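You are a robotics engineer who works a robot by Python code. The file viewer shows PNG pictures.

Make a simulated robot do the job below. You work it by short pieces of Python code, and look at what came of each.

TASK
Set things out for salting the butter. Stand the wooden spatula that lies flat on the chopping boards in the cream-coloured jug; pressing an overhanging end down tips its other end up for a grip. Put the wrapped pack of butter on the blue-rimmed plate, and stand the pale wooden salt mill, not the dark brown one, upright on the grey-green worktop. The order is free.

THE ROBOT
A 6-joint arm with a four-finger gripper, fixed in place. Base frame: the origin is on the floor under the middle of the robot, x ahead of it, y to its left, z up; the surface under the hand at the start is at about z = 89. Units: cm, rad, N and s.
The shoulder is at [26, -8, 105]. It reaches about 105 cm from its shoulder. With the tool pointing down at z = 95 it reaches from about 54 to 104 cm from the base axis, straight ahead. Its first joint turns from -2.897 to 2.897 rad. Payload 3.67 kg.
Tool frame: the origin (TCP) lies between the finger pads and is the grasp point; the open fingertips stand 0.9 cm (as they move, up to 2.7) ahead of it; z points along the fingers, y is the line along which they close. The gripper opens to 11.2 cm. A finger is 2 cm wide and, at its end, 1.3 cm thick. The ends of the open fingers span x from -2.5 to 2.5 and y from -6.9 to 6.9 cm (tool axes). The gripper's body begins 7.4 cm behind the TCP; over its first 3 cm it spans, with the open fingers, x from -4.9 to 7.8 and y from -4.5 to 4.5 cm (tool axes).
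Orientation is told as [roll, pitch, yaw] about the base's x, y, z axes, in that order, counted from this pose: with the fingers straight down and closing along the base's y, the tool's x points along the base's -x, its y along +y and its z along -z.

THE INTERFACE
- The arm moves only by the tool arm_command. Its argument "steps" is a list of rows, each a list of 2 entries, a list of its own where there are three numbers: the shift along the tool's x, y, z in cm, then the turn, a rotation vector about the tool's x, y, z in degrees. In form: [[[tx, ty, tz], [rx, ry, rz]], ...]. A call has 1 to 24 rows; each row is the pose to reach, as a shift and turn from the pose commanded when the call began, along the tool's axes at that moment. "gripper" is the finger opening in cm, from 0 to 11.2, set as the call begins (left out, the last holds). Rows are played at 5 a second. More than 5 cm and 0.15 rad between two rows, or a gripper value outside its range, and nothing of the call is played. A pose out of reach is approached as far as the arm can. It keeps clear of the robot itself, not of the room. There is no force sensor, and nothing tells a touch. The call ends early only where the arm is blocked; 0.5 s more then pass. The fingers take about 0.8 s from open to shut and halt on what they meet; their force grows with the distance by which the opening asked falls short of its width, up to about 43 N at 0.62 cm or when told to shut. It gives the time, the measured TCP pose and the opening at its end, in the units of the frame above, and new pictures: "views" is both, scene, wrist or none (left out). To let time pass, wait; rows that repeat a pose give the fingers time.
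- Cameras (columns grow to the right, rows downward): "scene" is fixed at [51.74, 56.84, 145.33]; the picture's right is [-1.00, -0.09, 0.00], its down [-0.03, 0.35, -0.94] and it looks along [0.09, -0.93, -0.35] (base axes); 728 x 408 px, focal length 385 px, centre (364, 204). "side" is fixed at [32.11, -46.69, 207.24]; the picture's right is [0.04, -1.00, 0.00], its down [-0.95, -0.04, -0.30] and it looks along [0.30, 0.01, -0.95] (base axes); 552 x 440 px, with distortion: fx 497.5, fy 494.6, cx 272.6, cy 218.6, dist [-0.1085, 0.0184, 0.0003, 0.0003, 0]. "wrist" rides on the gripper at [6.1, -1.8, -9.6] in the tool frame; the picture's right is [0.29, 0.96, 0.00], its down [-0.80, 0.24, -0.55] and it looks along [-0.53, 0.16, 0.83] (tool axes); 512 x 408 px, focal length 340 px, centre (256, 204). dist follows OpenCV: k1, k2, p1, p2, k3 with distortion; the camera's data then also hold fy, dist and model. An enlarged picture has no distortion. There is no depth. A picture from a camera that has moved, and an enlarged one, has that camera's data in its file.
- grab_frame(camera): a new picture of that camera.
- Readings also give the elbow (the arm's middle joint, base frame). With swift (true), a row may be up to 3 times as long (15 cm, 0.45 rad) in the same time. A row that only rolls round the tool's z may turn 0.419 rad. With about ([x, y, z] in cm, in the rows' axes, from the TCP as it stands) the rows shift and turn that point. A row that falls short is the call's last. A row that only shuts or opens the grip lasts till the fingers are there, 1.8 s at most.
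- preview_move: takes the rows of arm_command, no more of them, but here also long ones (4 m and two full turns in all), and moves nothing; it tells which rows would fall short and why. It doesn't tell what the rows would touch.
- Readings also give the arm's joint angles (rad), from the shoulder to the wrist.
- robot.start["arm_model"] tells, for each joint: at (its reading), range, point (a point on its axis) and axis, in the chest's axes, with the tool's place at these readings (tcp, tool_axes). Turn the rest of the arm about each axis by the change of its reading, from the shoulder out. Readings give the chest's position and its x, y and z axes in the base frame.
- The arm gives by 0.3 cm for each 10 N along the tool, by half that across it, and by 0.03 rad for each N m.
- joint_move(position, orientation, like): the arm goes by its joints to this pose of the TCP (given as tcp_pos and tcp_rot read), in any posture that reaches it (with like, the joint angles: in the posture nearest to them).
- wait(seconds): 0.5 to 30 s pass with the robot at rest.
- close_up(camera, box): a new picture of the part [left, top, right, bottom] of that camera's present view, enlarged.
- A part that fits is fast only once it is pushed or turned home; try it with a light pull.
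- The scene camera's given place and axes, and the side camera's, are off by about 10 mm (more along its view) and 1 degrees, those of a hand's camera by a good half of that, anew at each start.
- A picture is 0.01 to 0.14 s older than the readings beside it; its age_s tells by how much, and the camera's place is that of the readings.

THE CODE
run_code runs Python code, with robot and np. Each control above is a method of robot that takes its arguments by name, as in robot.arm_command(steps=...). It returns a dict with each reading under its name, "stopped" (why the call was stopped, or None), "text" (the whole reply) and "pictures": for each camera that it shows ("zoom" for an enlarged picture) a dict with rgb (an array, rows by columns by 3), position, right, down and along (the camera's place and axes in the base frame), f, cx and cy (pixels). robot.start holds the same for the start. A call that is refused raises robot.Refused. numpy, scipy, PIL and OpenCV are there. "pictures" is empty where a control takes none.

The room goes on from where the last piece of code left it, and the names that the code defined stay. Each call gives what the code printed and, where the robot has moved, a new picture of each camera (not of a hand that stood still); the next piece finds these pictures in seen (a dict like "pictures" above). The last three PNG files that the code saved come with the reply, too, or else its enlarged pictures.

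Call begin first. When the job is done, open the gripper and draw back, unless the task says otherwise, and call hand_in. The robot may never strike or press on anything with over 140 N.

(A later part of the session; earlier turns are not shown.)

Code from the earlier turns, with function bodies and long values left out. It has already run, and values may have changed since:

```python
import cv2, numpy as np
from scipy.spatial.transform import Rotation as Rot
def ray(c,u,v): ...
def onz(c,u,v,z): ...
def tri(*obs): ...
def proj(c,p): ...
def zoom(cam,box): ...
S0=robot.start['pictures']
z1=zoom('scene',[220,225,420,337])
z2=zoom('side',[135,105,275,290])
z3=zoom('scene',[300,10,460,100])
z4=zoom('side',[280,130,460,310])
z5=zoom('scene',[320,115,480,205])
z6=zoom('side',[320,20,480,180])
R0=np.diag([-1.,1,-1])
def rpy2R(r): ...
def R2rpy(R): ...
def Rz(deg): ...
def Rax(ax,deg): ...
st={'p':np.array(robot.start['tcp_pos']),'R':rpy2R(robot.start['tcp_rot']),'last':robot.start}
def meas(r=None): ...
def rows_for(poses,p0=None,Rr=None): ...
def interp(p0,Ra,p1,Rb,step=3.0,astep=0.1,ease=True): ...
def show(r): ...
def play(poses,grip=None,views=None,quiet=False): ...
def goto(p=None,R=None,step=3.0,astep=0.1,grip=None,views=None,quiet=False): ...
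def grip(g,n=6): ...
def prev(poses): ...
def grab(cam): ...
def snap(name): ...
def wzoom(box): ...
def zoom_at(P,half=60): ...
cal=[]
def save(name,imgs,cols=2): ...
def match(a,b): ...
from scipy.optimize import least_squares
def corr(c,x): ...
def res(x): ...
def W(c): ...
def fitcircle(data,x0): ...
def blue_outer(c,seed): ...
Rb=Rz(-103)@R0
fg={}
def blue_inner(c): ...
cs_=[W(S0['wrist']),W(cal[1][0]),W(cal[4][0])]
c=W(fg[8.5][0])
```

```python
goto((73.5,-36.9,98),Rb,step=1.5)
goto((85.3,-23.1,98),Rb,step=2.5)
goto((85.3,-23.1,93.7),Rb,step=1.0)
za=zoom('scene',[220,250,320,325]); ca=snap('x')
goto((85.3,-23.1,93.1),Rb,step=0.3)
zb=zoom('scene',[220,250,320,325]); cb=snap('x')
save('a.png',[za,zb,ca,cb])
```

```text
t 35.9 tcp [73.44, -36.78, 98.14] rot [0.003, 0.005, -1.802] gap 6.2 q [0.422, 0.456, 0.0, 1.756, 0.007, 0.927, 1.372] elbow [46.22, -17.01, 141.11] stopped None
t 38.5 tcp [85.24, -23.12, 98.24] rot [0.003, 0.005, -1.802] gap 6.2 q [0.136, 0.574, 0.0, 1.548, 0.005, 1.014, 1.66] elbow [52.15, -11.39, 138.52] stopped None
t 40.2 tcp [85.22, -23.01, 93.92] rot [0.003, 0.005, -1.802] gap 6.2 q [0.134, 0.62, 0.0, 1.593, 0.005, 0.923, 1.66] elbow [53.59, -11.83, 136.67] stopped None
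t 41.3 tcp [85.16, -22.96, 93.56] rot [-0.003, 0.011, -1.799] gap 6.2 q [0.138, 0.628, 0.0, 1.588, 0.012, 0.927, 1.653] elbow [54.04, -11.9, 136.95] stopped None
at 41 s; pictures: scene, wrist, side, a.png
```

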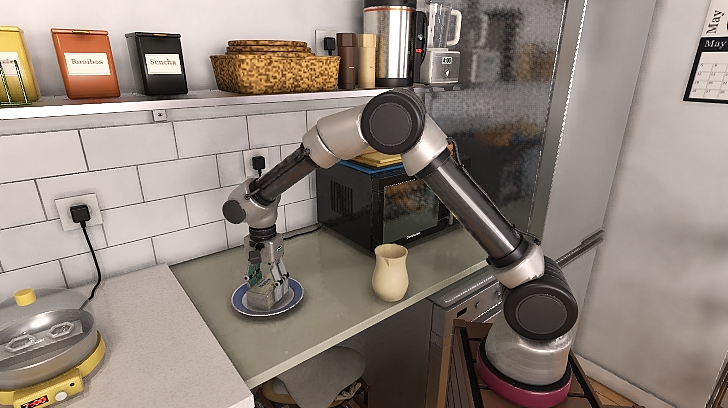

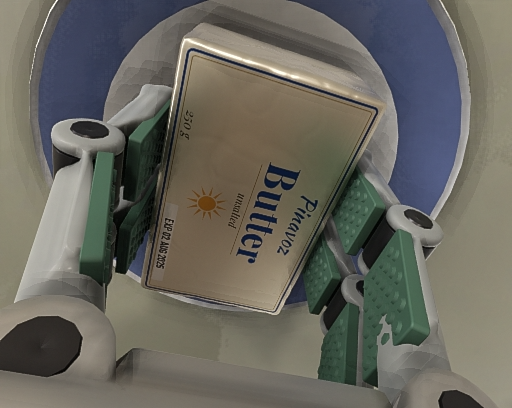

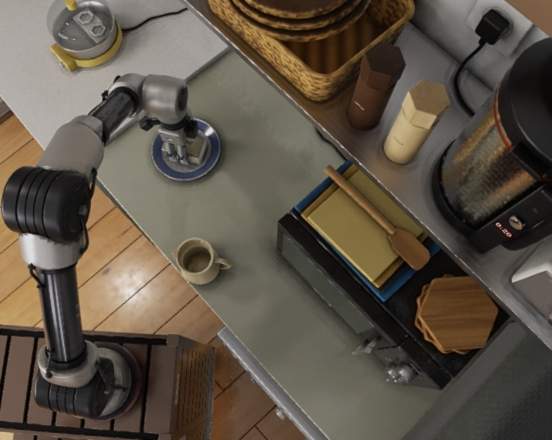

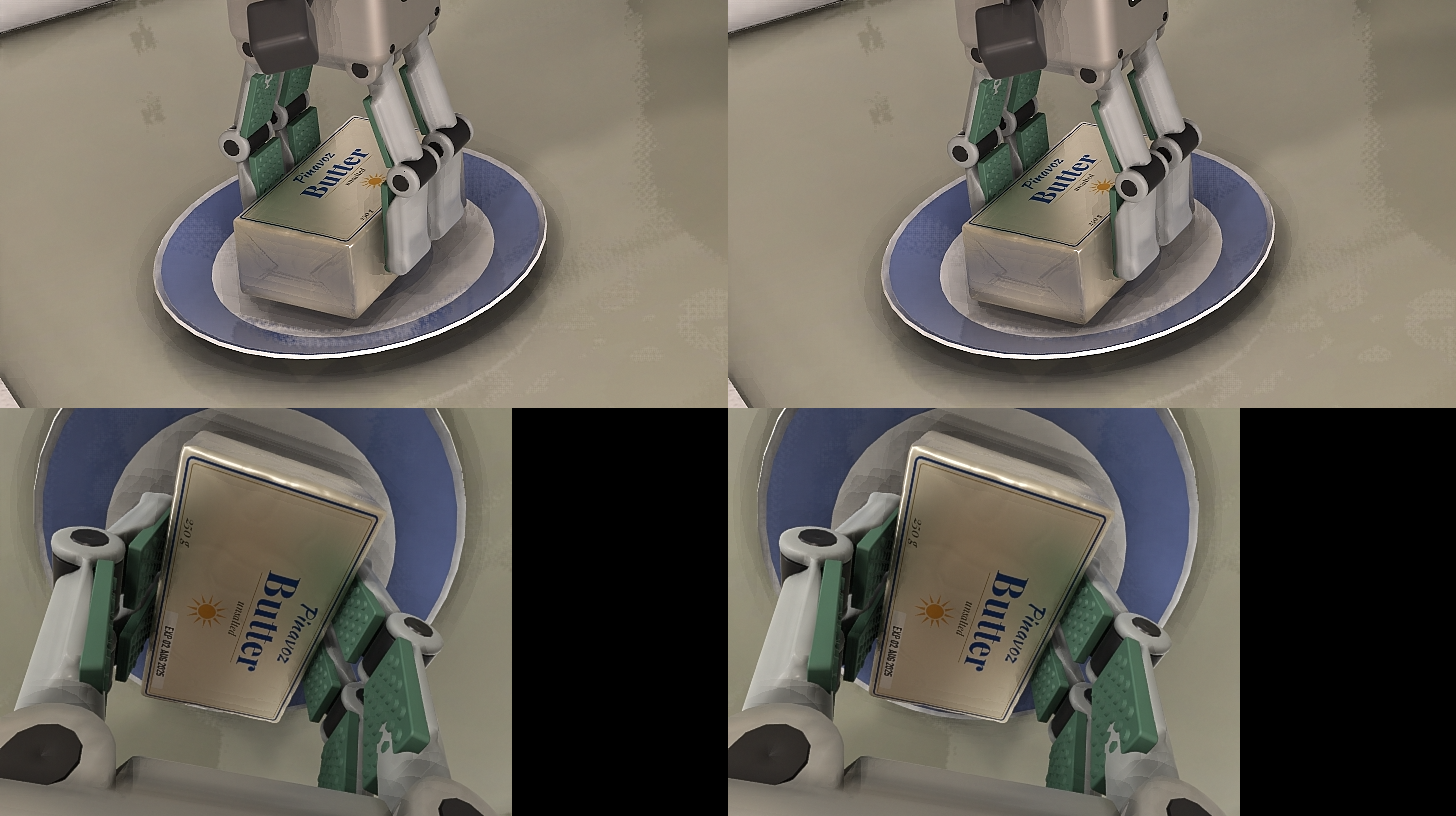

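```python
grip(8.5,6)
goto((85.3,-23.1,102),Rb,step=1.5)
cb=snap('x')
# look pose toward the microwave top and shelf
def look(dirv,roll_up=True):
    z=np.array(dirv,float); z/=np.linalg.norm(z)
    up=np.array([0,0,1.]); x=up-z*(up@z); x/=np.linalg.norm(x)
    if not roll_up: x=-x
    return np.array([x,np.cross(z,x),z]).T
def hd(head,pitch):
    h,p=np.radians([head,pitch]); return np.array([np.cos(h)*np.cos(p),np.sin(h)*np.cos(p),-np.sin(p)])
# camera below the tool (x down) looks upward; camera above looks down
goto((70,-26,112),Rz(-100)@R0)
Rl=look(hd(-100,70),False)
print(R2rpy(Rl))
prev([((68,-33,122),Rl)])
save('a.png',[cb],1)
```

```text
t 43.0 tcp [85.21, -22.99, 93.44] rot [-0.003, 0.003, -1.801] gap 8.46 q [0.134, 0.63, 0.0, 1.595, 0.003, 0.918, 1.663] elbow [54.11, -11.77, 136.85] stopped None
t 45.2 tcp [85.12, -22.93, 102.18] rot [-0.003, 0.003, -1.801] gap 8.46 q [0.134, 0.534, 0.0, 1.501, 0.003, 1.107, 1.663] elbow [50.83, -11.31, 139.5] stopped None
t 47.5 tcp [69.86, -25.87, 112.23] rot [0.002, -0.001, -1.751] gap 8.46 q [0.239, 0.145, 0.0, 1.806, -0.002, 1.185, 1.513] elbow [35.7, -10.38, 146.18] stopped None
[ 0.   -0.35 -1.75]
every row is in reach
at 47 s; pictures: scene, wrist, side, a.png
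```

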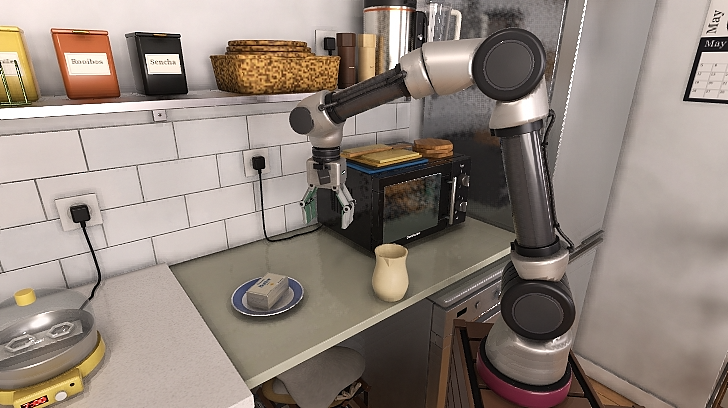

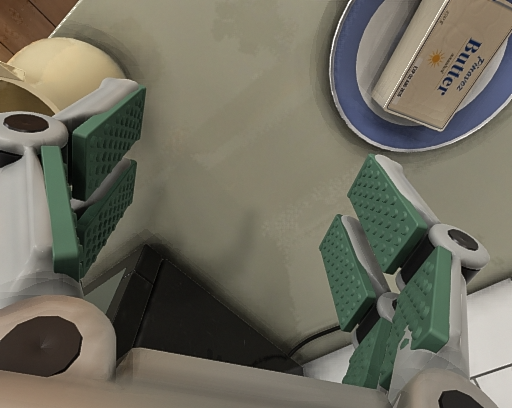

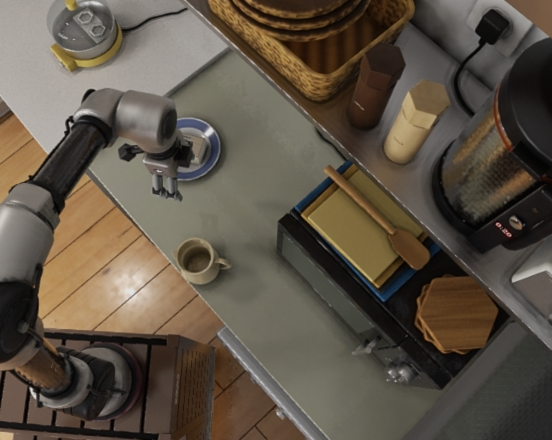

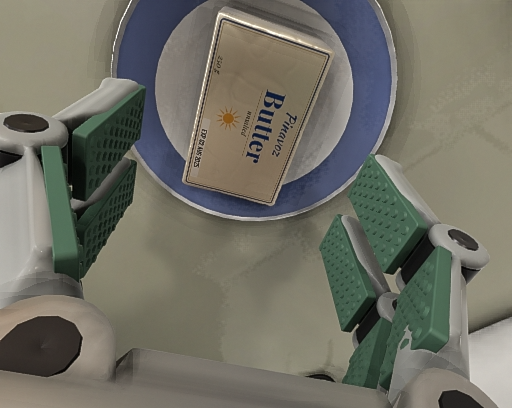

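```python
goto((60,-32,128),Rz(-90)@R0,grip=11.2)
goto((61,-42,129),Rz(-95)@R0)
sv=[]
sv.append(snap('s0'))
goto((52,-51,129),Rz(-55)@R0)
sv.append(snap('s1'))
save('a.png',sv)
```

```text
t 49.9 tcp [59.83, -31.98, 128.26] rot [0.006, 0.003, -1.576] gap 11.17 q [0.452, -0.023, 0.0, 1.576, 0.003, 1.583, 1.124] elbow [28.39, -9.42, 147.65] stopped None
t 52.3 tcp [60.79, -41.83, 129.2] rot [0.002, 0.001, -1.659] gap 11.17 q [0.634, 0.157, 0.0, 1.337, 0.003, 1.646, 1.028] elbow [34.72, -14.04, 146.12] stopped None
t 54.6 tcp [51.6, -50.95, 129.12] rot [0.004, 0.0, -0.963] gap 11.17 q [0.895, 0.195, 0.0, 1.292, 0.005, 1.653, 0.068] elbow [33.36, -17.66, 145.84] stopped None
at 55 s; pictures: scene, wrist, side, a.png
```

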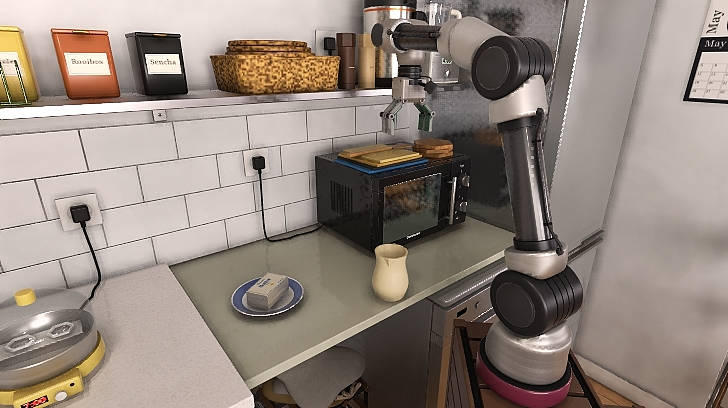

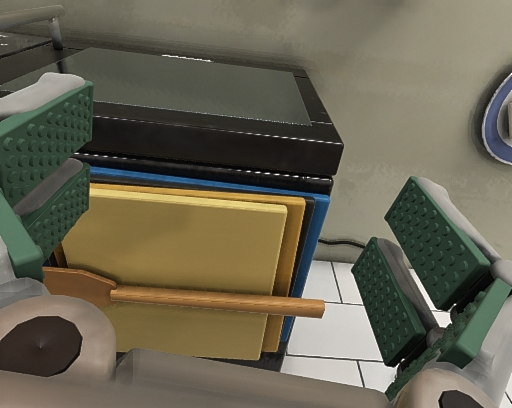

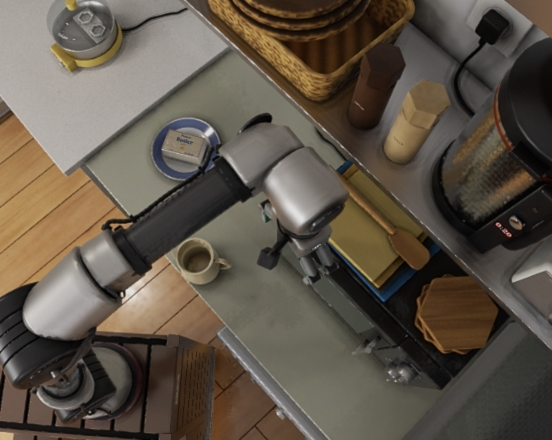

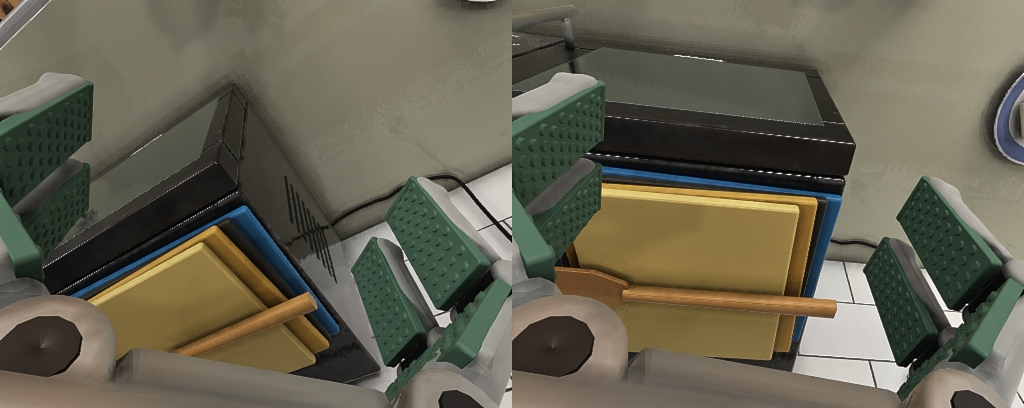

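```python
def camR(head,pitch):
    # tool orientation (camera below/behind) with tool heading 'head' and pitch-down 'pitch'
    return look(hd(head,pitch),False)
goto((53,-57,128),camR(-62,70))
a0=snap('a0'); a0z=wzoom([200,130,400,290]); 
goto((68,-46,126),camR(-118,70))
a1=snap('a1'); a1z=wzoom([180,100,380,260])
save('a.png',[a0,a0z]);save('b.png',[a1,a1z])
```

```text
t 56.3 tcp [52.73, -56.91, 128.15] rot [0.003, -0.345, -1.084] gap 11.17 q [0.923, 0.126, 0.0, 1.454, -0.054, 1.222, 0.169] elbow [31.69, -15.05, 146.41] stopped None
t 59.7 tcp [67.89, -45.8, 126.11] rot [0.0, -0.349, -2.065] gap 11.17 q [0.471, 0.304, 0.0, 1.323, -0.351, 1.525, 1.611] elbow [40.8, -15.6, 144.41] stopped None
at 60 s; pictures: scene, wrist, side, a.png, b.png
```

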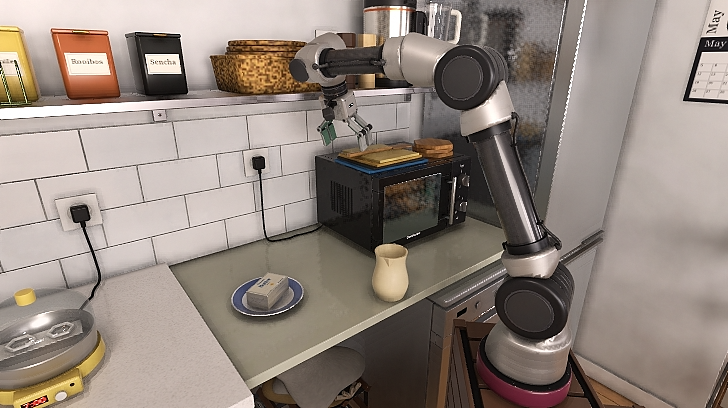

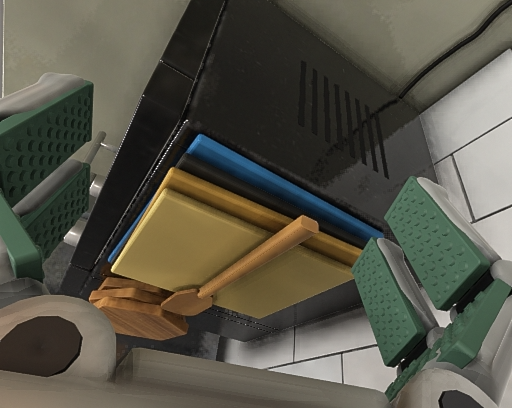

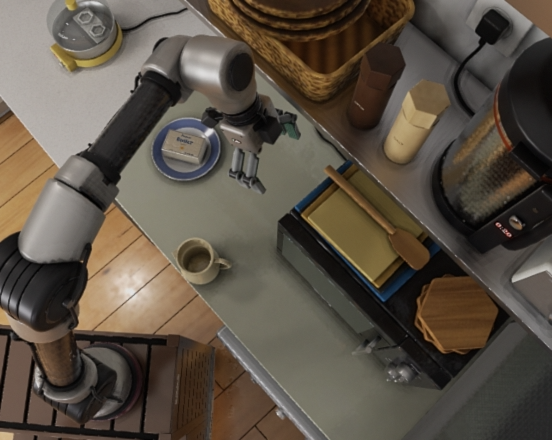

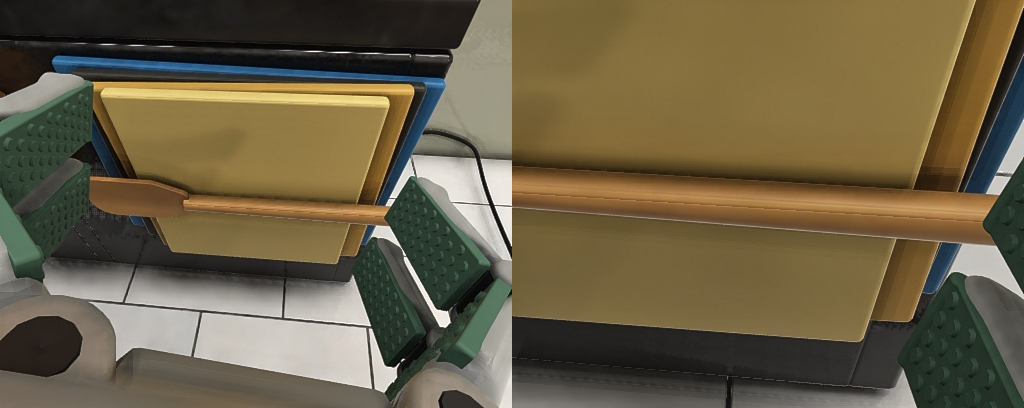

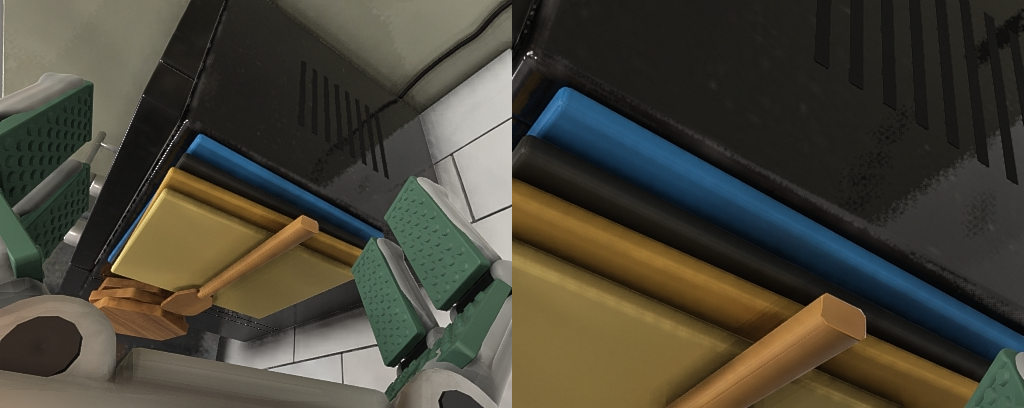

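```python
goto((62,-40,127),camR(-100,75))
s0,s1=W(sv[0]),W(sv[1]); A0,A1,A1z=W(a0),W(a1),W(a1z)
pts={}
def T(name,*o):
    p,e=tri(*o); pts[name]=p; print(name,p,e)
T('hend',(A1z,331,318),(s1,324,309),(s0,311,301))
T('neck',(s1,113,294),(A0,186,205),(A1,201,293))
T('topFR',(s1,286,211),(A0,388,102),(A1,163,195),(s0,199,248))
T('topFL',(A0,102,96),(A1,111,270))
T('topBR',(s1,259,359),(A0,338,263),(s0,315,363))
T('blueFR',(s1,329,200),(A0,443,85),(A1,198,141),(s0,245,211))
T('blueFL',(A0,53,65),(A1,108,260))
T('orFR',(s1,305,202),(A0,413,91),(A1,171,176),(s0,215,231))
d=pts['topFR']-pts['topFL']; print(np.degrees(np.arctan2(d[1],d[0])))
d=pts['hend']-pts['neck']; print(np.degrees(np.arctan2(d[1],d[0])),d)
```

```text
t 61.2 tcp [61.71, -39.74, 127.15] rot [0.001, -0.26, -1.742] gap 11.17 q [0.461, 0.054, 0.0, 1.587, -0.253, 1.428, 1.309] elbow [31.71, -10.68, 147.28] stopped None
hend [ 68.92 -56.57 119.79] [0.05 0.04 0.01]
neck [ 56.58 -69.17 119.89] [0.03 0.2  0.19]
topFR [ 58.91 -53.56 119.02] [0.07 0.08 0.06 0.07]
topFL [ 47.6  -65.48 119.09] [0.16 0.16]
topBR [ 72.56 -66.3  118.87] [0.06 0.03 0.1 ]
blueFR [ 61.88 -51.19 116.31] [0.05 0.13 0.13 0.19]
blueFL [ 44.45 -68.27 116.44] [0.21 0.21]
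orFR [ 59.79 -52.39 118.14] [0.1  0.1  0.19 0.18]
46.50160817678573
45.60143230086857 [12.34 12.6  -0.1 ]
at 61 s; pictures: scene, wrist, side
```

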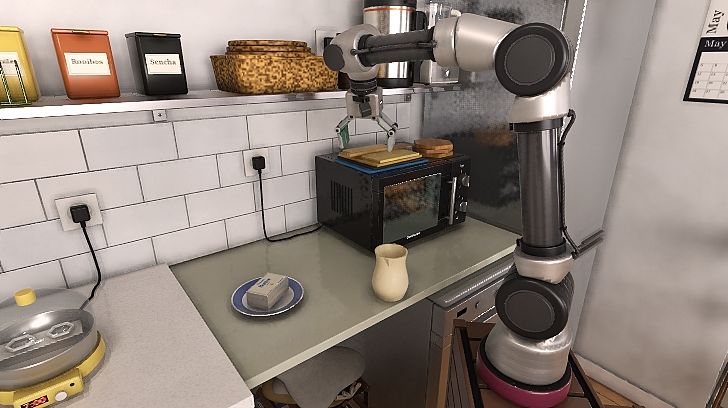

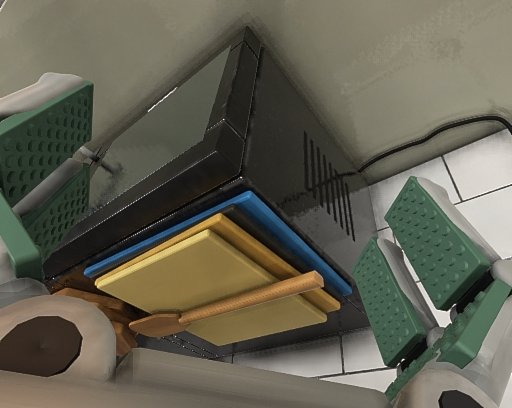

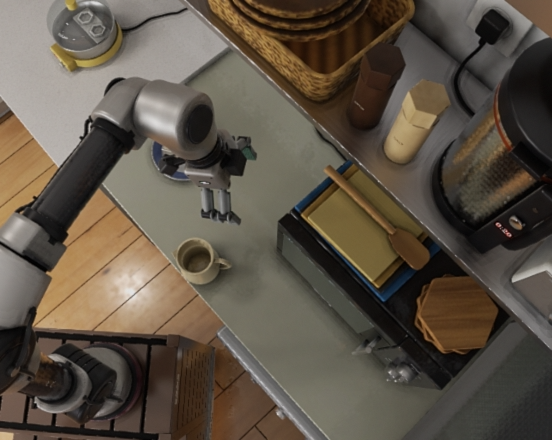

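```python
am=robot.start['arm_model']
CP=np.array(robot.start['chest position']); CA=np.array(robot.start['chest axes']).T
q_at=np.array(am['at']); PT=np.array(am['point']); AX=np.array(am['axis']); RG=np.array(am['range'])
TA=np.array(am['tool_axes']).T
def fk(q,full=False):
    Rm=np.eye(3); t=np.zeros(3); js=[]
    for i in range(7):
        js.append(CP+CA@(Rm@PT[i]+t))
        if i==2: continue
        Ri=Rot.from_rotvec(AX[i]/np.linalg.norm(AX[i])*(q[i]-q_at[i])).as_matrix()
        t=t+Rm@(PT[i]-Ri@PT[i]); Rm=Rm@Ri
    p=CP+CA@(Rm@np.array(am['tcp'])+t); R=CA@Rm@TA
    return (p,R,np.array(js)) if full else (p,R)
IDX=[0,1,3,4,5,6]
def ik(p,R,q0,bound=False):
    def f(x):
        q=np.zeros(7);q[IDX]=x; pp,RR=fk(q)
        return np.r_[pp-p,20*Rot.from_matrix(R.T@RR).as_rotvec()]
    x0=np.array(q0)[IDX]
    s=least_squares(f,np.clip(x0,RG[IDX,0]+1e-3,RG[IDX,1]-1e-3),bounds=(RG[IDX,0],RG[IDX,1])) if bound else least_squares(f,x0)
    q=np.zeros(7);q[IDX]=s.x
    return q,np.linalg.norm(s.fun)
print(fk(st['last']['joint angles'])[0],st['last']['tcp_pos'])
th=np.radians(46.5); TU=np.array([np.cos(th),np.sin(th),0]); TN=np.array([np.sin(th),-np.cos(th),0]); UP=np.array([0,0,1.])
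def room(p): return np.array([p@TU,p@TN,p[2]])
def base(u,n,z): return u*TU+n*TN+z*UP
for k in pts: print(k,room(pts[k]))
Rv=camR(-60,35)
prev([((58,-48,141),Rv)])
print(ik(np.array([58,-48,141.]),Rv,st['last']['joint angles']))
```

```text
[ 61.63 -39.67 127.3 ] [61.71, -39.74, 127.15]
hend [  6.41  88.93 119.79]
neck [-11.23  88.66 119.89]
topFR [  1.71  79.6  119.02]
topFL [-14.73  79.6  119.09]
topBR [  1.85  98.28 118.87]
blueFR [  5.46  80.12 116.31]
blueFL [-18.92  79.23 116.44]
orFR [  3.15  79.43 118.14]
every row is in reach
(array([ 0.62, -0.24,  0.  ,  1.81, -0.53,  0.73,  0.67]), np.float64(4.184819469257125e-11))
at 61 s; pictures: scene, wrist, side
```

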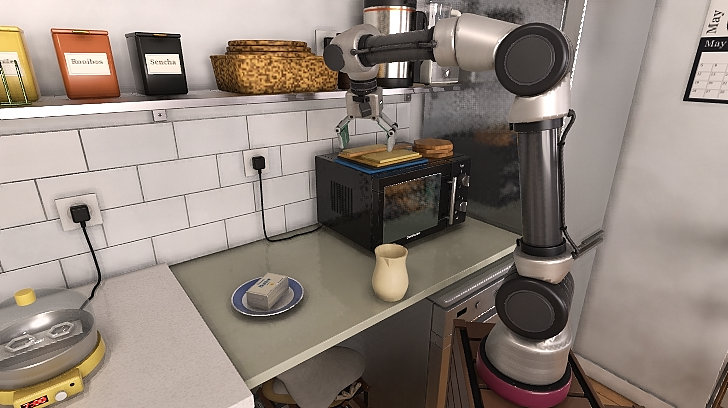

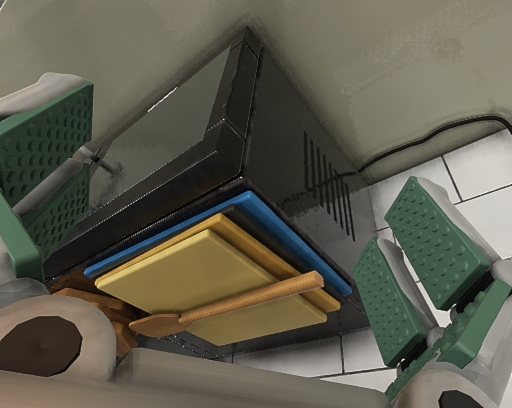

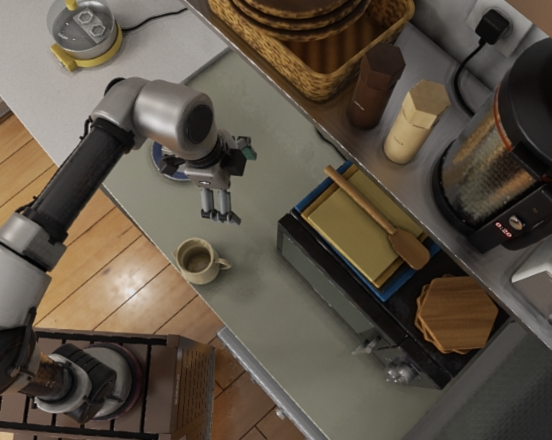

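```python
goto((58,-48,143),camR(-72,38))
m0=snap('m0'); m0z=wzoom([130,130,400,345])
goto((51,-56,146),camR(-48,40))
m1=snap('m1'); m1z=wzoom([130,110,400,325])
save('a.png',[m0,m0z]);save('b.png',[m1,m1z])
```

```text
t 64.0 tcp [57.74, -47.85, 143.04] rot [0.0, -0.9, -1.257] gap 11.17 q [0.546, -0.176, 0.0, 1.688, -0.661, 0.979, 0.901] elbow [23.06, -6.38, 147.42] stopped None
t 65.6 tcp [50.66, -55.88, 146.02] rot [0.013, -0.873, -0.851] gap 11.17 q [1.037, -0.075, 0.0, 1.342, 0.183, 1.019, -0.218] elbow [26.47, -8.78, 147.72] stopped None
at 66 s; pictures: scene, wrist, side, a.png, b.png
```

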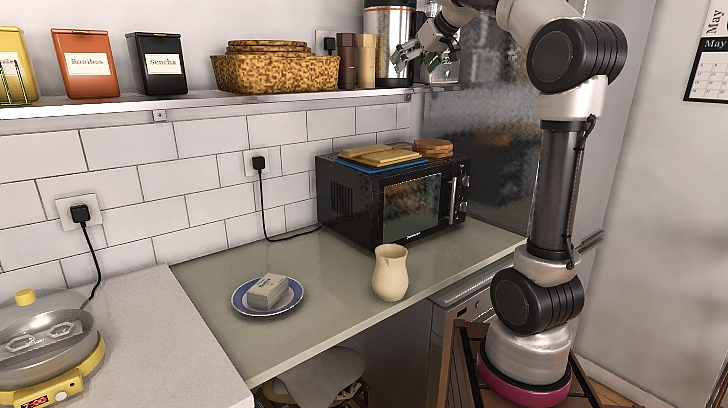

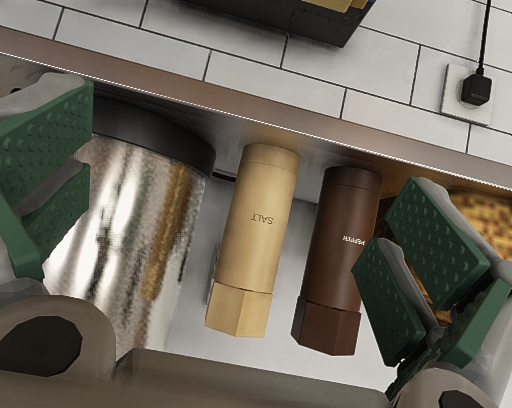

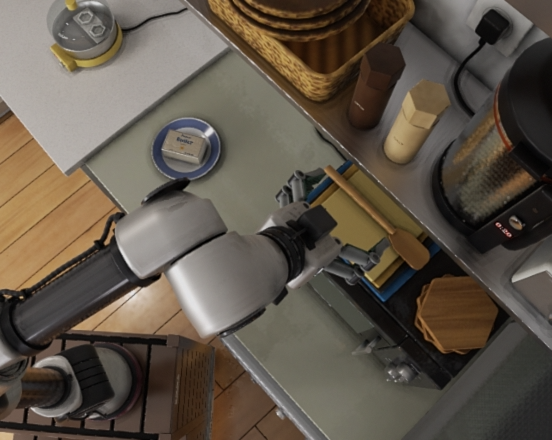

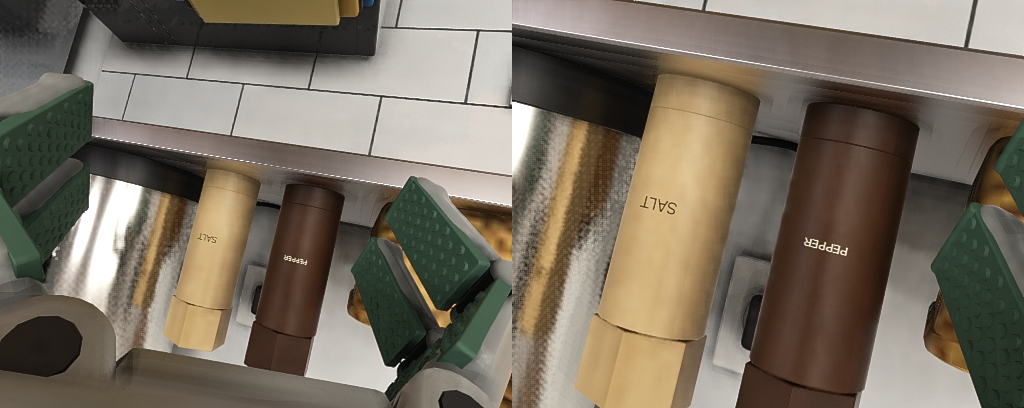

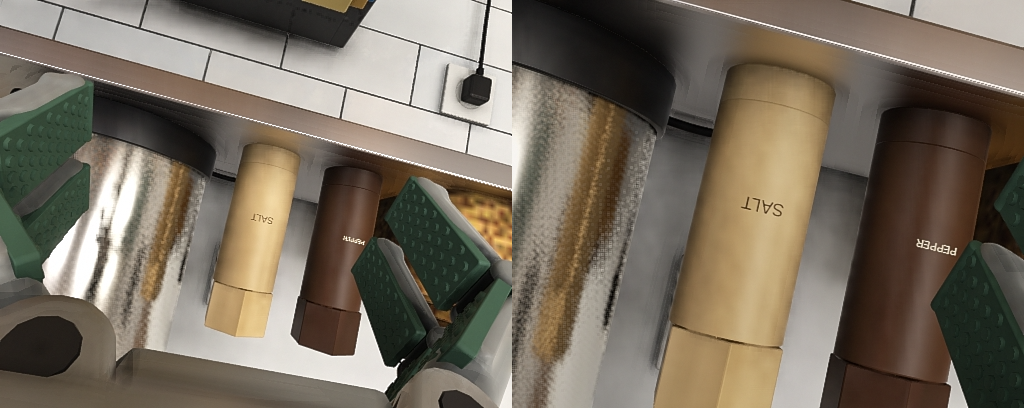

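```python
M0,M1,M0z,M1z=W(m0),W(m1),W(m0z),W(m1z)
def fitcyl(data,x0):
    def f(x):
        r=[]
        for c,ps in data:
            for u,v in ps:
                o,d=ray(c,u,v); d2=d[:2]/np.linalg.norm(d[:2]); w=x[:2]-o[:2]
                r.append(abs(d2[0]*w[1]-d2[1]*w[0])-x[2])
        return r
    s=least_squares(f,x0); return s.x,np.array(s.fun)
sx,e=fitcyl([(M0z,[(145,78),(98,312),(248,100),(193,338)]),(M1z,[(213,78),(161,325),(323,92),(270,346)])],[64,-66,2.4]);print('salt',sx,e,room(np.r_[sx[:2],0]))
px,e=fitcyl([(M0z,[(294,108),(238,360),(406,130),(353,390)]),(M1z,[(369,117),(323,350),(479,128),(437,380)])],[69,-61,2.4]);print('pepper',px,e,room(np.r_[px[:2],0]))
T('saltlab',(M0z,146,205),(M1z,251,207)); T('peplab',(M0z,314,247),(M1z,423,248))
def oncyl(c,u,v,cx):
    o,d=ray(c,u,v); w=o[:2]-cx[:2]; a=d[:2]@d[:2]; b=2*w@d[:2]; cc=w@w-cx[2]**2
    t=(-b-np.sqrt(max(b*b-4*a*cc,0)))/(2*a); return o+t*d
print('base',oncyl(M1z,271,66,sx),oncyl(M0z,198,77,sx),'neck',oncyl(M1z,215,338,sx),'top',oncyl(M1,237,337,np.r_[sx[:2],2.7]))
# fixed camera calibration
bt=[np.array([77.3,-32.55,93.05]),np.array([75.15,-42.25,93.05]),np.array([69.45,-40.8,93.05]),np.array([71.45,-31.35,93.05])]
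so=[(z1,(319,161),bt[0]),(z1,(376,106),bt[1]),(z1,(441,117),bt[2]),(z1,(391,175),bt[3]),(z5,(130,182),pts['hend']),(z5,(275,208),pts['topFR']),(z5,(450,172),pts['topFL']),(z5,(105,159),pts['topBR']),(z5,(226,255),pts['blueFR']),(z5,(491,200),pts['blueFL']),(z3,(329,260),pts['saltlab']),(z3,(235,261),pts['peplab']),(z1,(176,266),np.array([85.18,-23.05,89.6]))]
do=[(z2,(312,168),bt[0]),(z2,(402,192),bt[1]),(z2,(386,244),bt[2]),(z2,(295,219),bt[3]),(z4,(168,95),pts['hend']),(z4,(122,213),pts['topFR']),(z4,(282,370),pts['topFL']),(z4,(91,191),pts['blueFR']),(z4,(305,419),pts['blueFL']),(z6,(263,338),pts['saltlab']),(z6,(160,244),pts['peplab']),(z2,(234,109),np.array([85.18,-23.05,89.6]))]
def zcorr(c,ref,x):
    M=np.array([ref['right'],ref['down'],ref['along']]).T
    Rw=M@Rot.from_rotvec(x[3:6]).as_matrix()@M.T
    d=dict(c); d['position']=np.array(c['position'])+M@x[:3]
    for k in('right','down','along'): d[k]=Rw@np.array(c[k])
    return d
FX={}
for nm,oo in(('scene',so),('side',do)):
    def f(x):
        r=[]
        for c,uv,P in oo:
            cc=zcorr(c,S0[nm],x); r+=list((proj(cc,P)-uv)/c['f']*np.linalg.norm(P-cc['position'])/0.15)
        return np.r_[r,x[:3]/1.2,x[3:]/0.02]
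    s=least_squares(f,np.zeros(6)); FX[nm]=s.x; print(nm,s.x[:3],np.degrees(s.x[3:]),np.std(s.fun[:-6])*0.15)
def SC(c): return zcorr(c,S0['scene'],FX['scene'])
def SD(c): return zcorr(c,S0['side'],FX['side'])
zs=oncyl(M1z,271,66,sx)[2]
for c,u,v in[(M1,0,52),(M1,512,190),(M0,300,168),(SD(z4),166,0),(SD(z4),552,358),(SD(S0['side']),195,8)]:
    print(room(onz(c,u,v,zs)))
```

```text
salt [ 64.83 -66.26   2.47] [ 0.31 -0.38 -0.12  0.07  0.22 -0.16 -0.05  0.09] [-3.43 92.63  0.  ]
pepper [ 69.96 -60.72   2.54] [ 0.09 -0.09 -0.08  0.08  0.07 -0.07 -0.1   0.1 ] [ 4.12 92.55  0.  ]
saltlab [ 62.81 -64.28 145.08] [0.04 0.04]
peplab [ 68.28 -58.97 145.02] [0.02 0.02]
base [ 62.76 -64.9  138.98] [ 63.6  -64.11 138.88] neck [ 62.95 -64.65 150.6 ] top [ 63.02 -64.25 154.15]
scene [ 0.38 -0.46 -1.51] [ 0.45 -1.04 -0.34] 0.12552571374078167
side [ 1.89  0.75 -0.77] [-0.34 -0.36 -0.64] 0.14176335721831662
[-22.92  86.16 138.98]
[ 13.77  86.1  138.98]
[  4.02  85.22 138.98]
[  6.67  86.48 138.98]
[-25.    86.35 138.98]
[ 38.39  86.98 138.98]
at 66 s; pictures: none, as the robot has not moved
```

```python
c=SD(z4)
kp=[onz(c,u,v,139.5) for u,v in[(440,75),(428,120),(428,160),(437,200),(460,235),(490,258)]]
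print([room(p) for p in kp])
P=np.array([room(p) for p in kp]); s=least_squares(lambda x:np.hypot(P[:,0]-x[0],P[:,1]-x[1])-x[2],[-17,97,9]); print('kettle',s.x)
print('salt top',room(onz(SD(z6),349,215,154.2)),'pepper top',room(onz(SD(z6),231,112,154.2)))
Rm_=camR(-36.5,28); zm=Rm_[:,2]; hm=np.r_[zm[:2],0]/np.linalg.norm(zm[:2])
SALT=np.array([64.7,-66.1,145.6])
q=st['last']['joint angles']
for d in(12,0): print(ik(SALT-hm*d,Rm_,q))
goto(SALT-hm*10,Rm_,grip=6.3)
m2=snap('m2'); m2z=wzoom([130,0,430,240])
zsd=zoom('side',[300,60,480,220])
save('a.png',[m2,m2z,zsd],3)
```

```text
[array([ -8.82,  94.91, 139.5 ]), array([-10.28,  92.1 , 139.5 ]), array([-12.  ,  90.13, 139.5 ]), array([-14.06,  88.59, 139.5 ]), array([-16.44,  87.92, 139.5 ]), array([-18.58,  88.12, 139.5 ])]
kettle [-17.75  97.04   9.09]
salt top [ -3.44  92.45 154.2 ] pepper top [  4.12  92.59 154.2 ]
(array([ 1.12, -0.01,  0.  ,  1.34,  0.57,  0.87, -0.63]), np.float64(4.291555698342632e-14))
(array([ 1.  ,  0.25,  0.  ,  1.03,  0.43,  0.85, -0.47]), np.float64(1.5012581348024e-14))
t 67.2 tcp [56.28, -59.85, 145.75] rot [0.006, -1.085, -0.647] gap 6.29 q [1.098, 0.017, 0.0, 1.306, 0.543, 0.855, -0.599] elbow [28.29, -12.07, 147.18] stopped None
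at 67 s; pictures: scene, wrist, side, a.png
```

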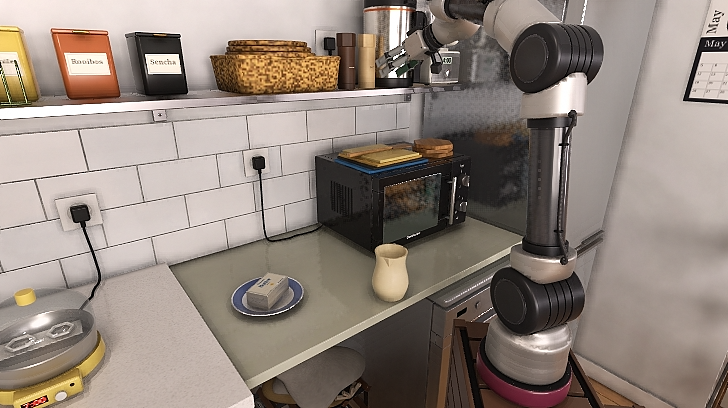

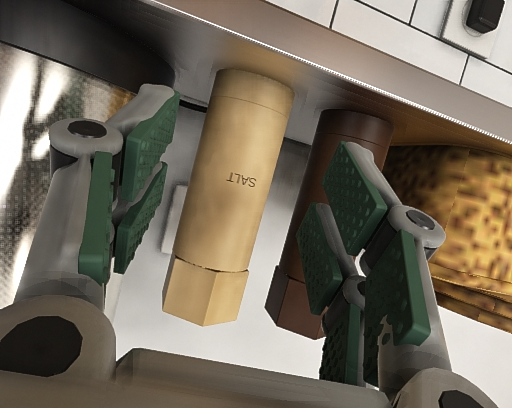

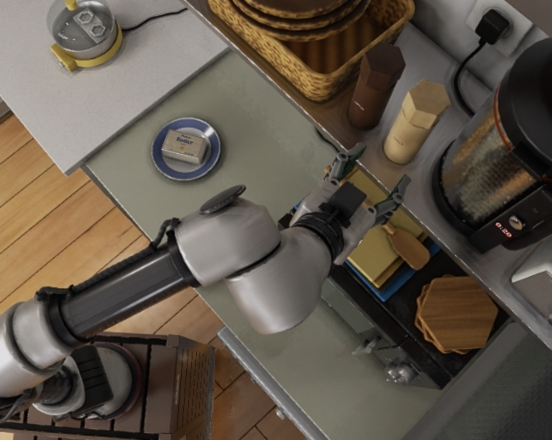

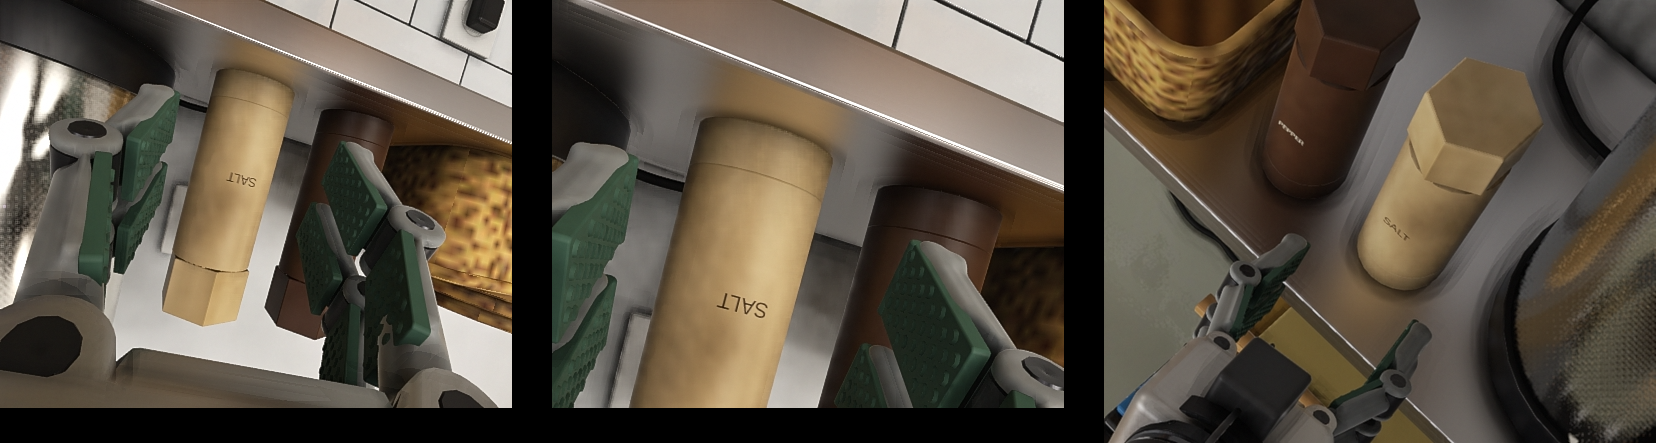

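```python
M2z=W(m2z)
sx2,e=fitcyl([(M2z,[(147,125),(78,400),(281,160),(216,400)]),(M0z,[(145,78),(98,312),(248,100),(193,338)]),(M1z,[(213,78),(161,325),(323,92),(270,346)])],sx);print(sx2,e)
T('saltlab',(M0z,146,205),(M1z,251,207),(M2z,190,305))
p,R=meas(); print('salt in tool (meas)',R.T@(np.r_[sx2[:2],p[2]]-p), 'cmd-meas',st['p']-p)
# finger centre check
for g,(l,r_) in {6.3:((176,92),(343,142))}.items():
    c=W(m2); Rt=c['tR']; 
    for uv in (l,r_):
        o,d=ray(c,*uv); o=Rt.T@(o-c['tp']); d=Rt.T@d; print(o+d*(2.5-o[2])/d[2])
```

```text
[ 64.82 -66.25   2.5 ] [ 0.11  0.01  0.02  0.1   0.28 -0.42 -0.14  0.05  0.19 -0.19 -0.08  0.06]
saltlab [ 62.79 -64.27 145.13] [0.08 0.01 0.09]
salt in tool (meas) [-4.98 -0.01  9.44] cmd-meas [ 0.38 -0.3  -0.15]
[ 2.09 -3.43  2.5 ]
[2.17 3.08 2.5 ]
at 67 s; pictures: none, as the robot has not moved
```

```python
SALT=np.array([64.8,-66.2,145.6])
goto(SALT-hm*3,Rm_,step=1.5,grip=5.95)
m3=snap('m3'); zsd=zoom('side',[330,80,460,190]); zsc=zoom('scene',[325,20,445,100])
save('a.png',[m3,zsd,zsc],3)
```

```text
t 69.1 tcp [62.08, -64.29, 145.76] rot [0.004, -1.081, -0.637] gap 5.95 q [1.03, 0.176, 0.0, 1.121, 0.469, 0.855, -0.513] elbow [32.0, -17.89, 146.2] stopped None
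at 69 s; pictures: scene, wrist, side
```

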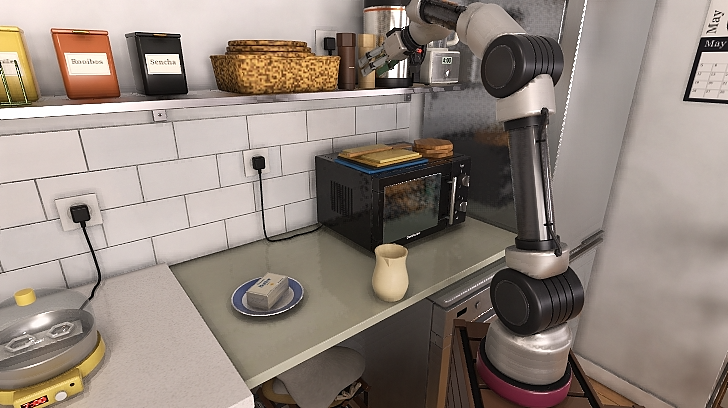

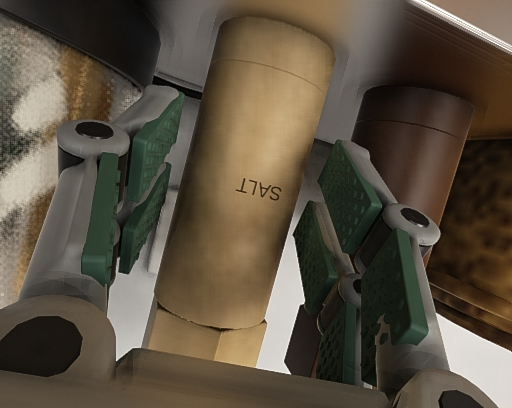

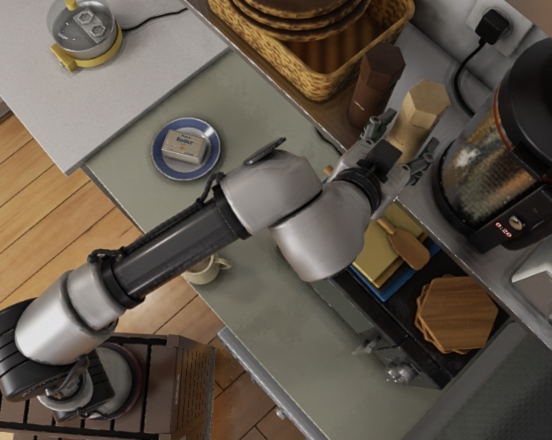

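```python
M3=W(m3)
sx3,e=fitcyl([(M3,[(219,30),(156,290),(335,65),(267,315)]),(M2z,[(147,125),(78,400),(281,160),(216,400)]),(M0z,[(145,78),(248,100)]),(M1z,[(213,78),(323,92)])],sx);print(sx3,e)
p,R=meas(); print('salt in tool (meas)',R.T@(np.r_[sx3[:2],p[2]]-p))
goto(SALT,Rm_,step=0.8)
m4=snap('m4'); zsd=zoom('side',[330,60,460,170]); zsc=zoom('scene',[325,20,445,100])
save('m4.png',[zsd,zsc],2)
```

```text
[ 64.55 -66.15   2.53] [ 0.13 -0.08 -0.13  0.03 -0.01 -0.11  0.02  0.1   0.02  0.02  0.05 -0.04]
salt in tool (meas) [-1.46 -0.04  2.73]
t 70.7 tcp [64.6, -66.13, 145.73] rot [0.006, -1.079, -0.64] gap 5.95 q [1.005, 0.25, 0.0, 1.025, 0.435, 0.864, -0.471] elbow [33.59, -20.27, 145.36] stopped None
at 71 s; pictures: scene, wrist, side, m4.png
```

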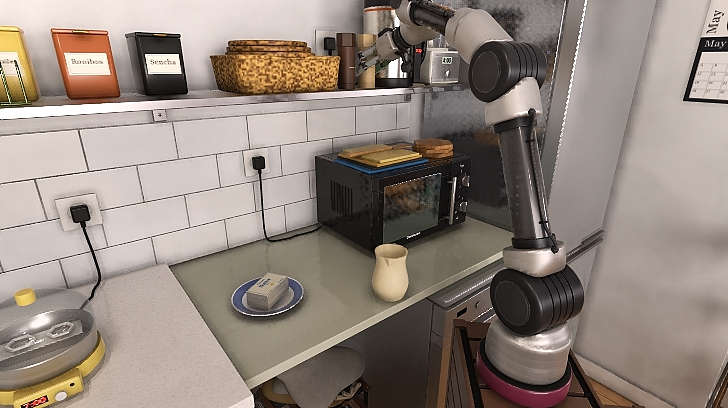

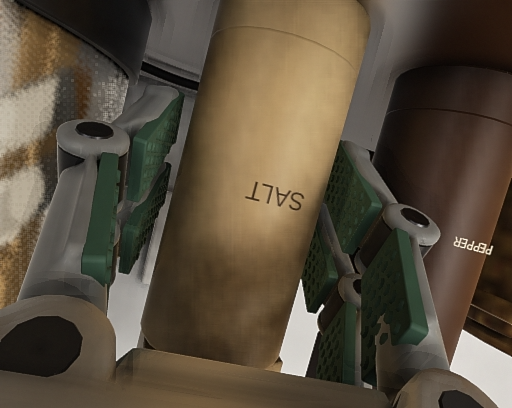

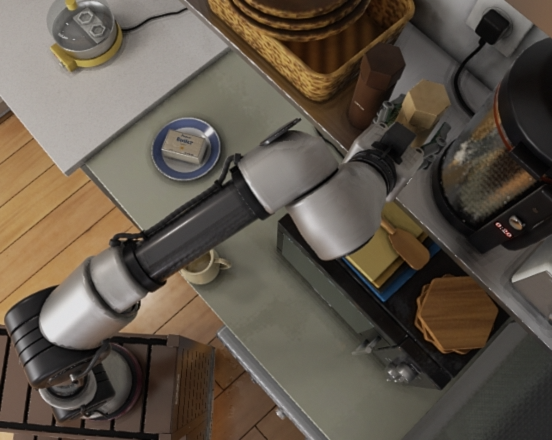

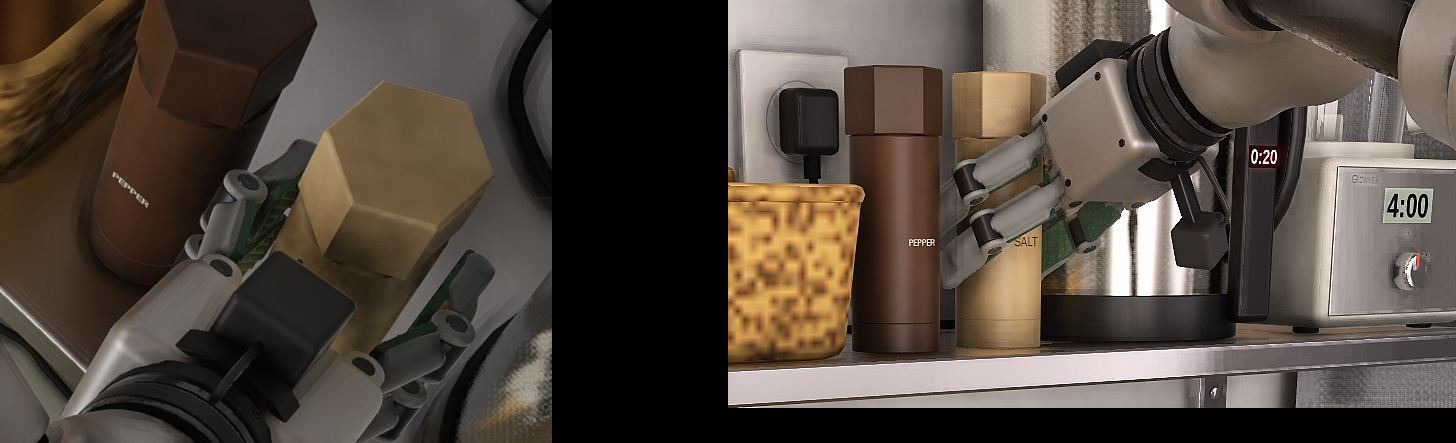

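```python
grip(4.2,6)
gp,gR=meas(); m5=snap('m5')
goto(SALT+[0,0,1.5],Rm_,step=0.7)
goto(SALT+[0,0,1.8]-hm*14,Rm_,step=1.5)
m6=snap('m6'); zsc=zoom('scene',[325,20,465,110])
save('m4.png',[m5,zsc],2)
```

```text
t 72.7 tcp [64.57, -66.13, 145.74] rot [0.006, -1.079, -0.64] gap 5.07 q [1.005, 0.251, 0.0, 1.023, 0.436, 0.866, -0.471] elbow [33.6, -19.84, 145.03] stopped None
t 73.8 tcp [64.5, -66.0, 147.17] rot [0.006, -1.079, -0.64] gap 5.21 q [1.004, 0.264, 0.0, 0.965, 0.419, 0.906, -0.445] elbow [34.04, -20.41, 144.75] stopped None
t 77.1 tcp [53.28, -57.72, 147.6] rot [0.008, -1.077, -0.642] gap 5.07 q [1.15, -0.038, 0.0, 1.311, 0.572, 0.935, -0.623] elbow [26.99, -10.18, 147.21] stopped None
at 77 s; pictures: scene, wrist, side, m4.png
```

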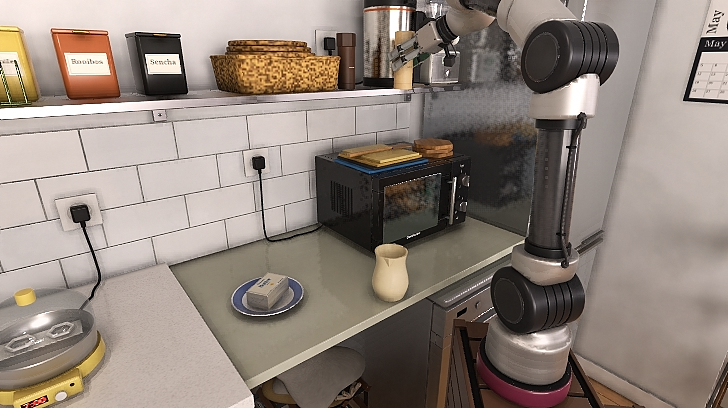

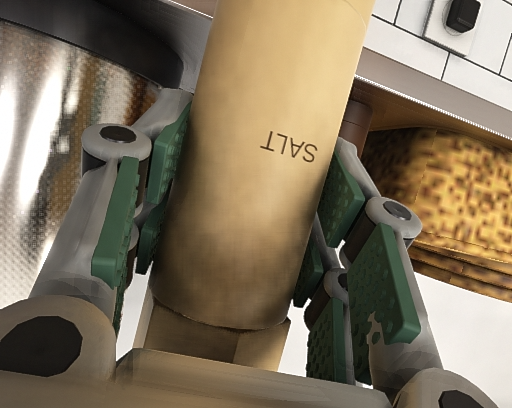

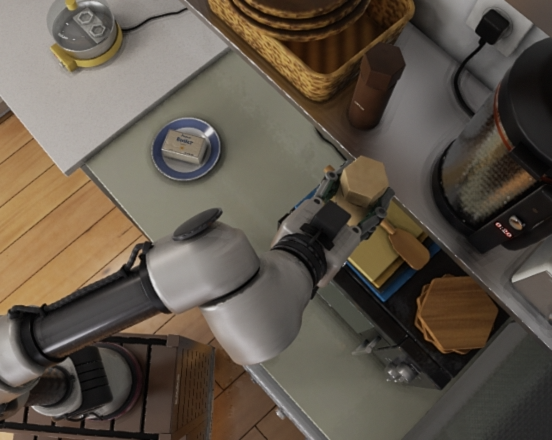

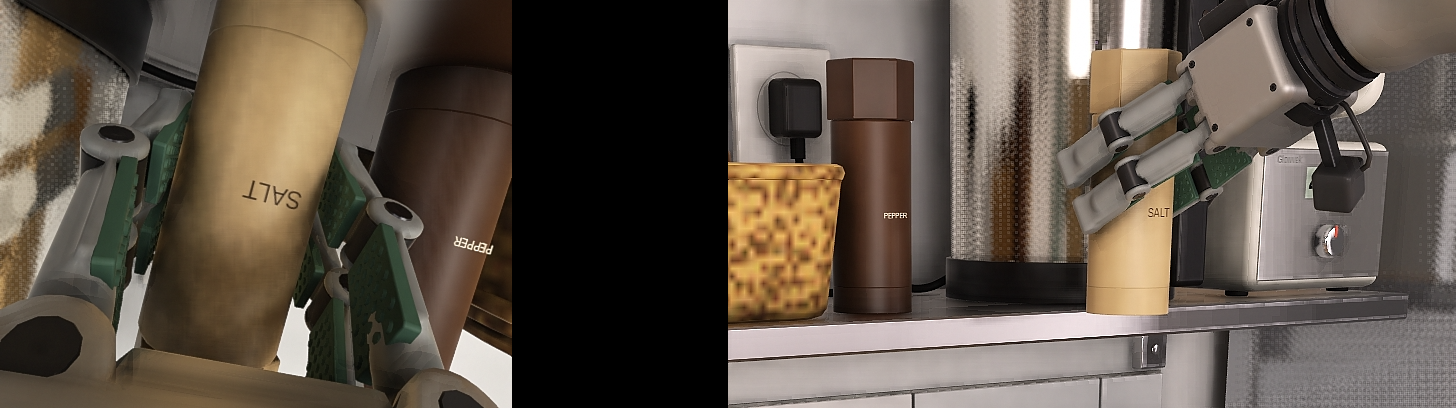

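```python
grip(0.0,4)
m7=snap('m7'); zsc2=zoom('scene',[360,20,460,100]); zsd=zoom('side',[300,130,430,240])
def shift(a,b,box):
    l,t,r,bb=box; A=cv2.cvtColor(a['rgb'],cv2.COLOR_RGB2GRAY); Bq=cv2.cvtColor(b['rgb'],cv2.COLOR_RGB2GRAY)
    m=cv2.matchTemplate(Bq,A[t:bb,l:r],cv2.TM_CCOEFF_NORMED); _,mx,_,loc=cv2.minMaxLoc(m); return loc[0]-l,loc[1]-t,mx
print(shift(m6,m7,(252,125,322,170)))
for nm,c,uv in(('m5',m5,(272,195)),('m6',m6,(287,148))):
    c=W(c); p=c['tp']; print(nm,oncyl(c,*uv,np.r_[p[:2],2.5])-p)
save('m4.png',[zsc2,zsd],2)
```

```text
t 78.0 tcp [53.29, -57.72, 147.6] rot [0.008, -1.077, -0.642] gap 5.07 q [1.15, -0.038, 0.0, 1.311, 0.572, 0.935, -0.623] elbow [26.96, -10.15, 147.51] stopped None
(0, 0, 0.998560905456543)
m5 [-1.92  1.6  -0.43]
m6 [-1.86  1.67 -1.91]
at 78 s; pictures: scene, wrist, side, m4.png
```

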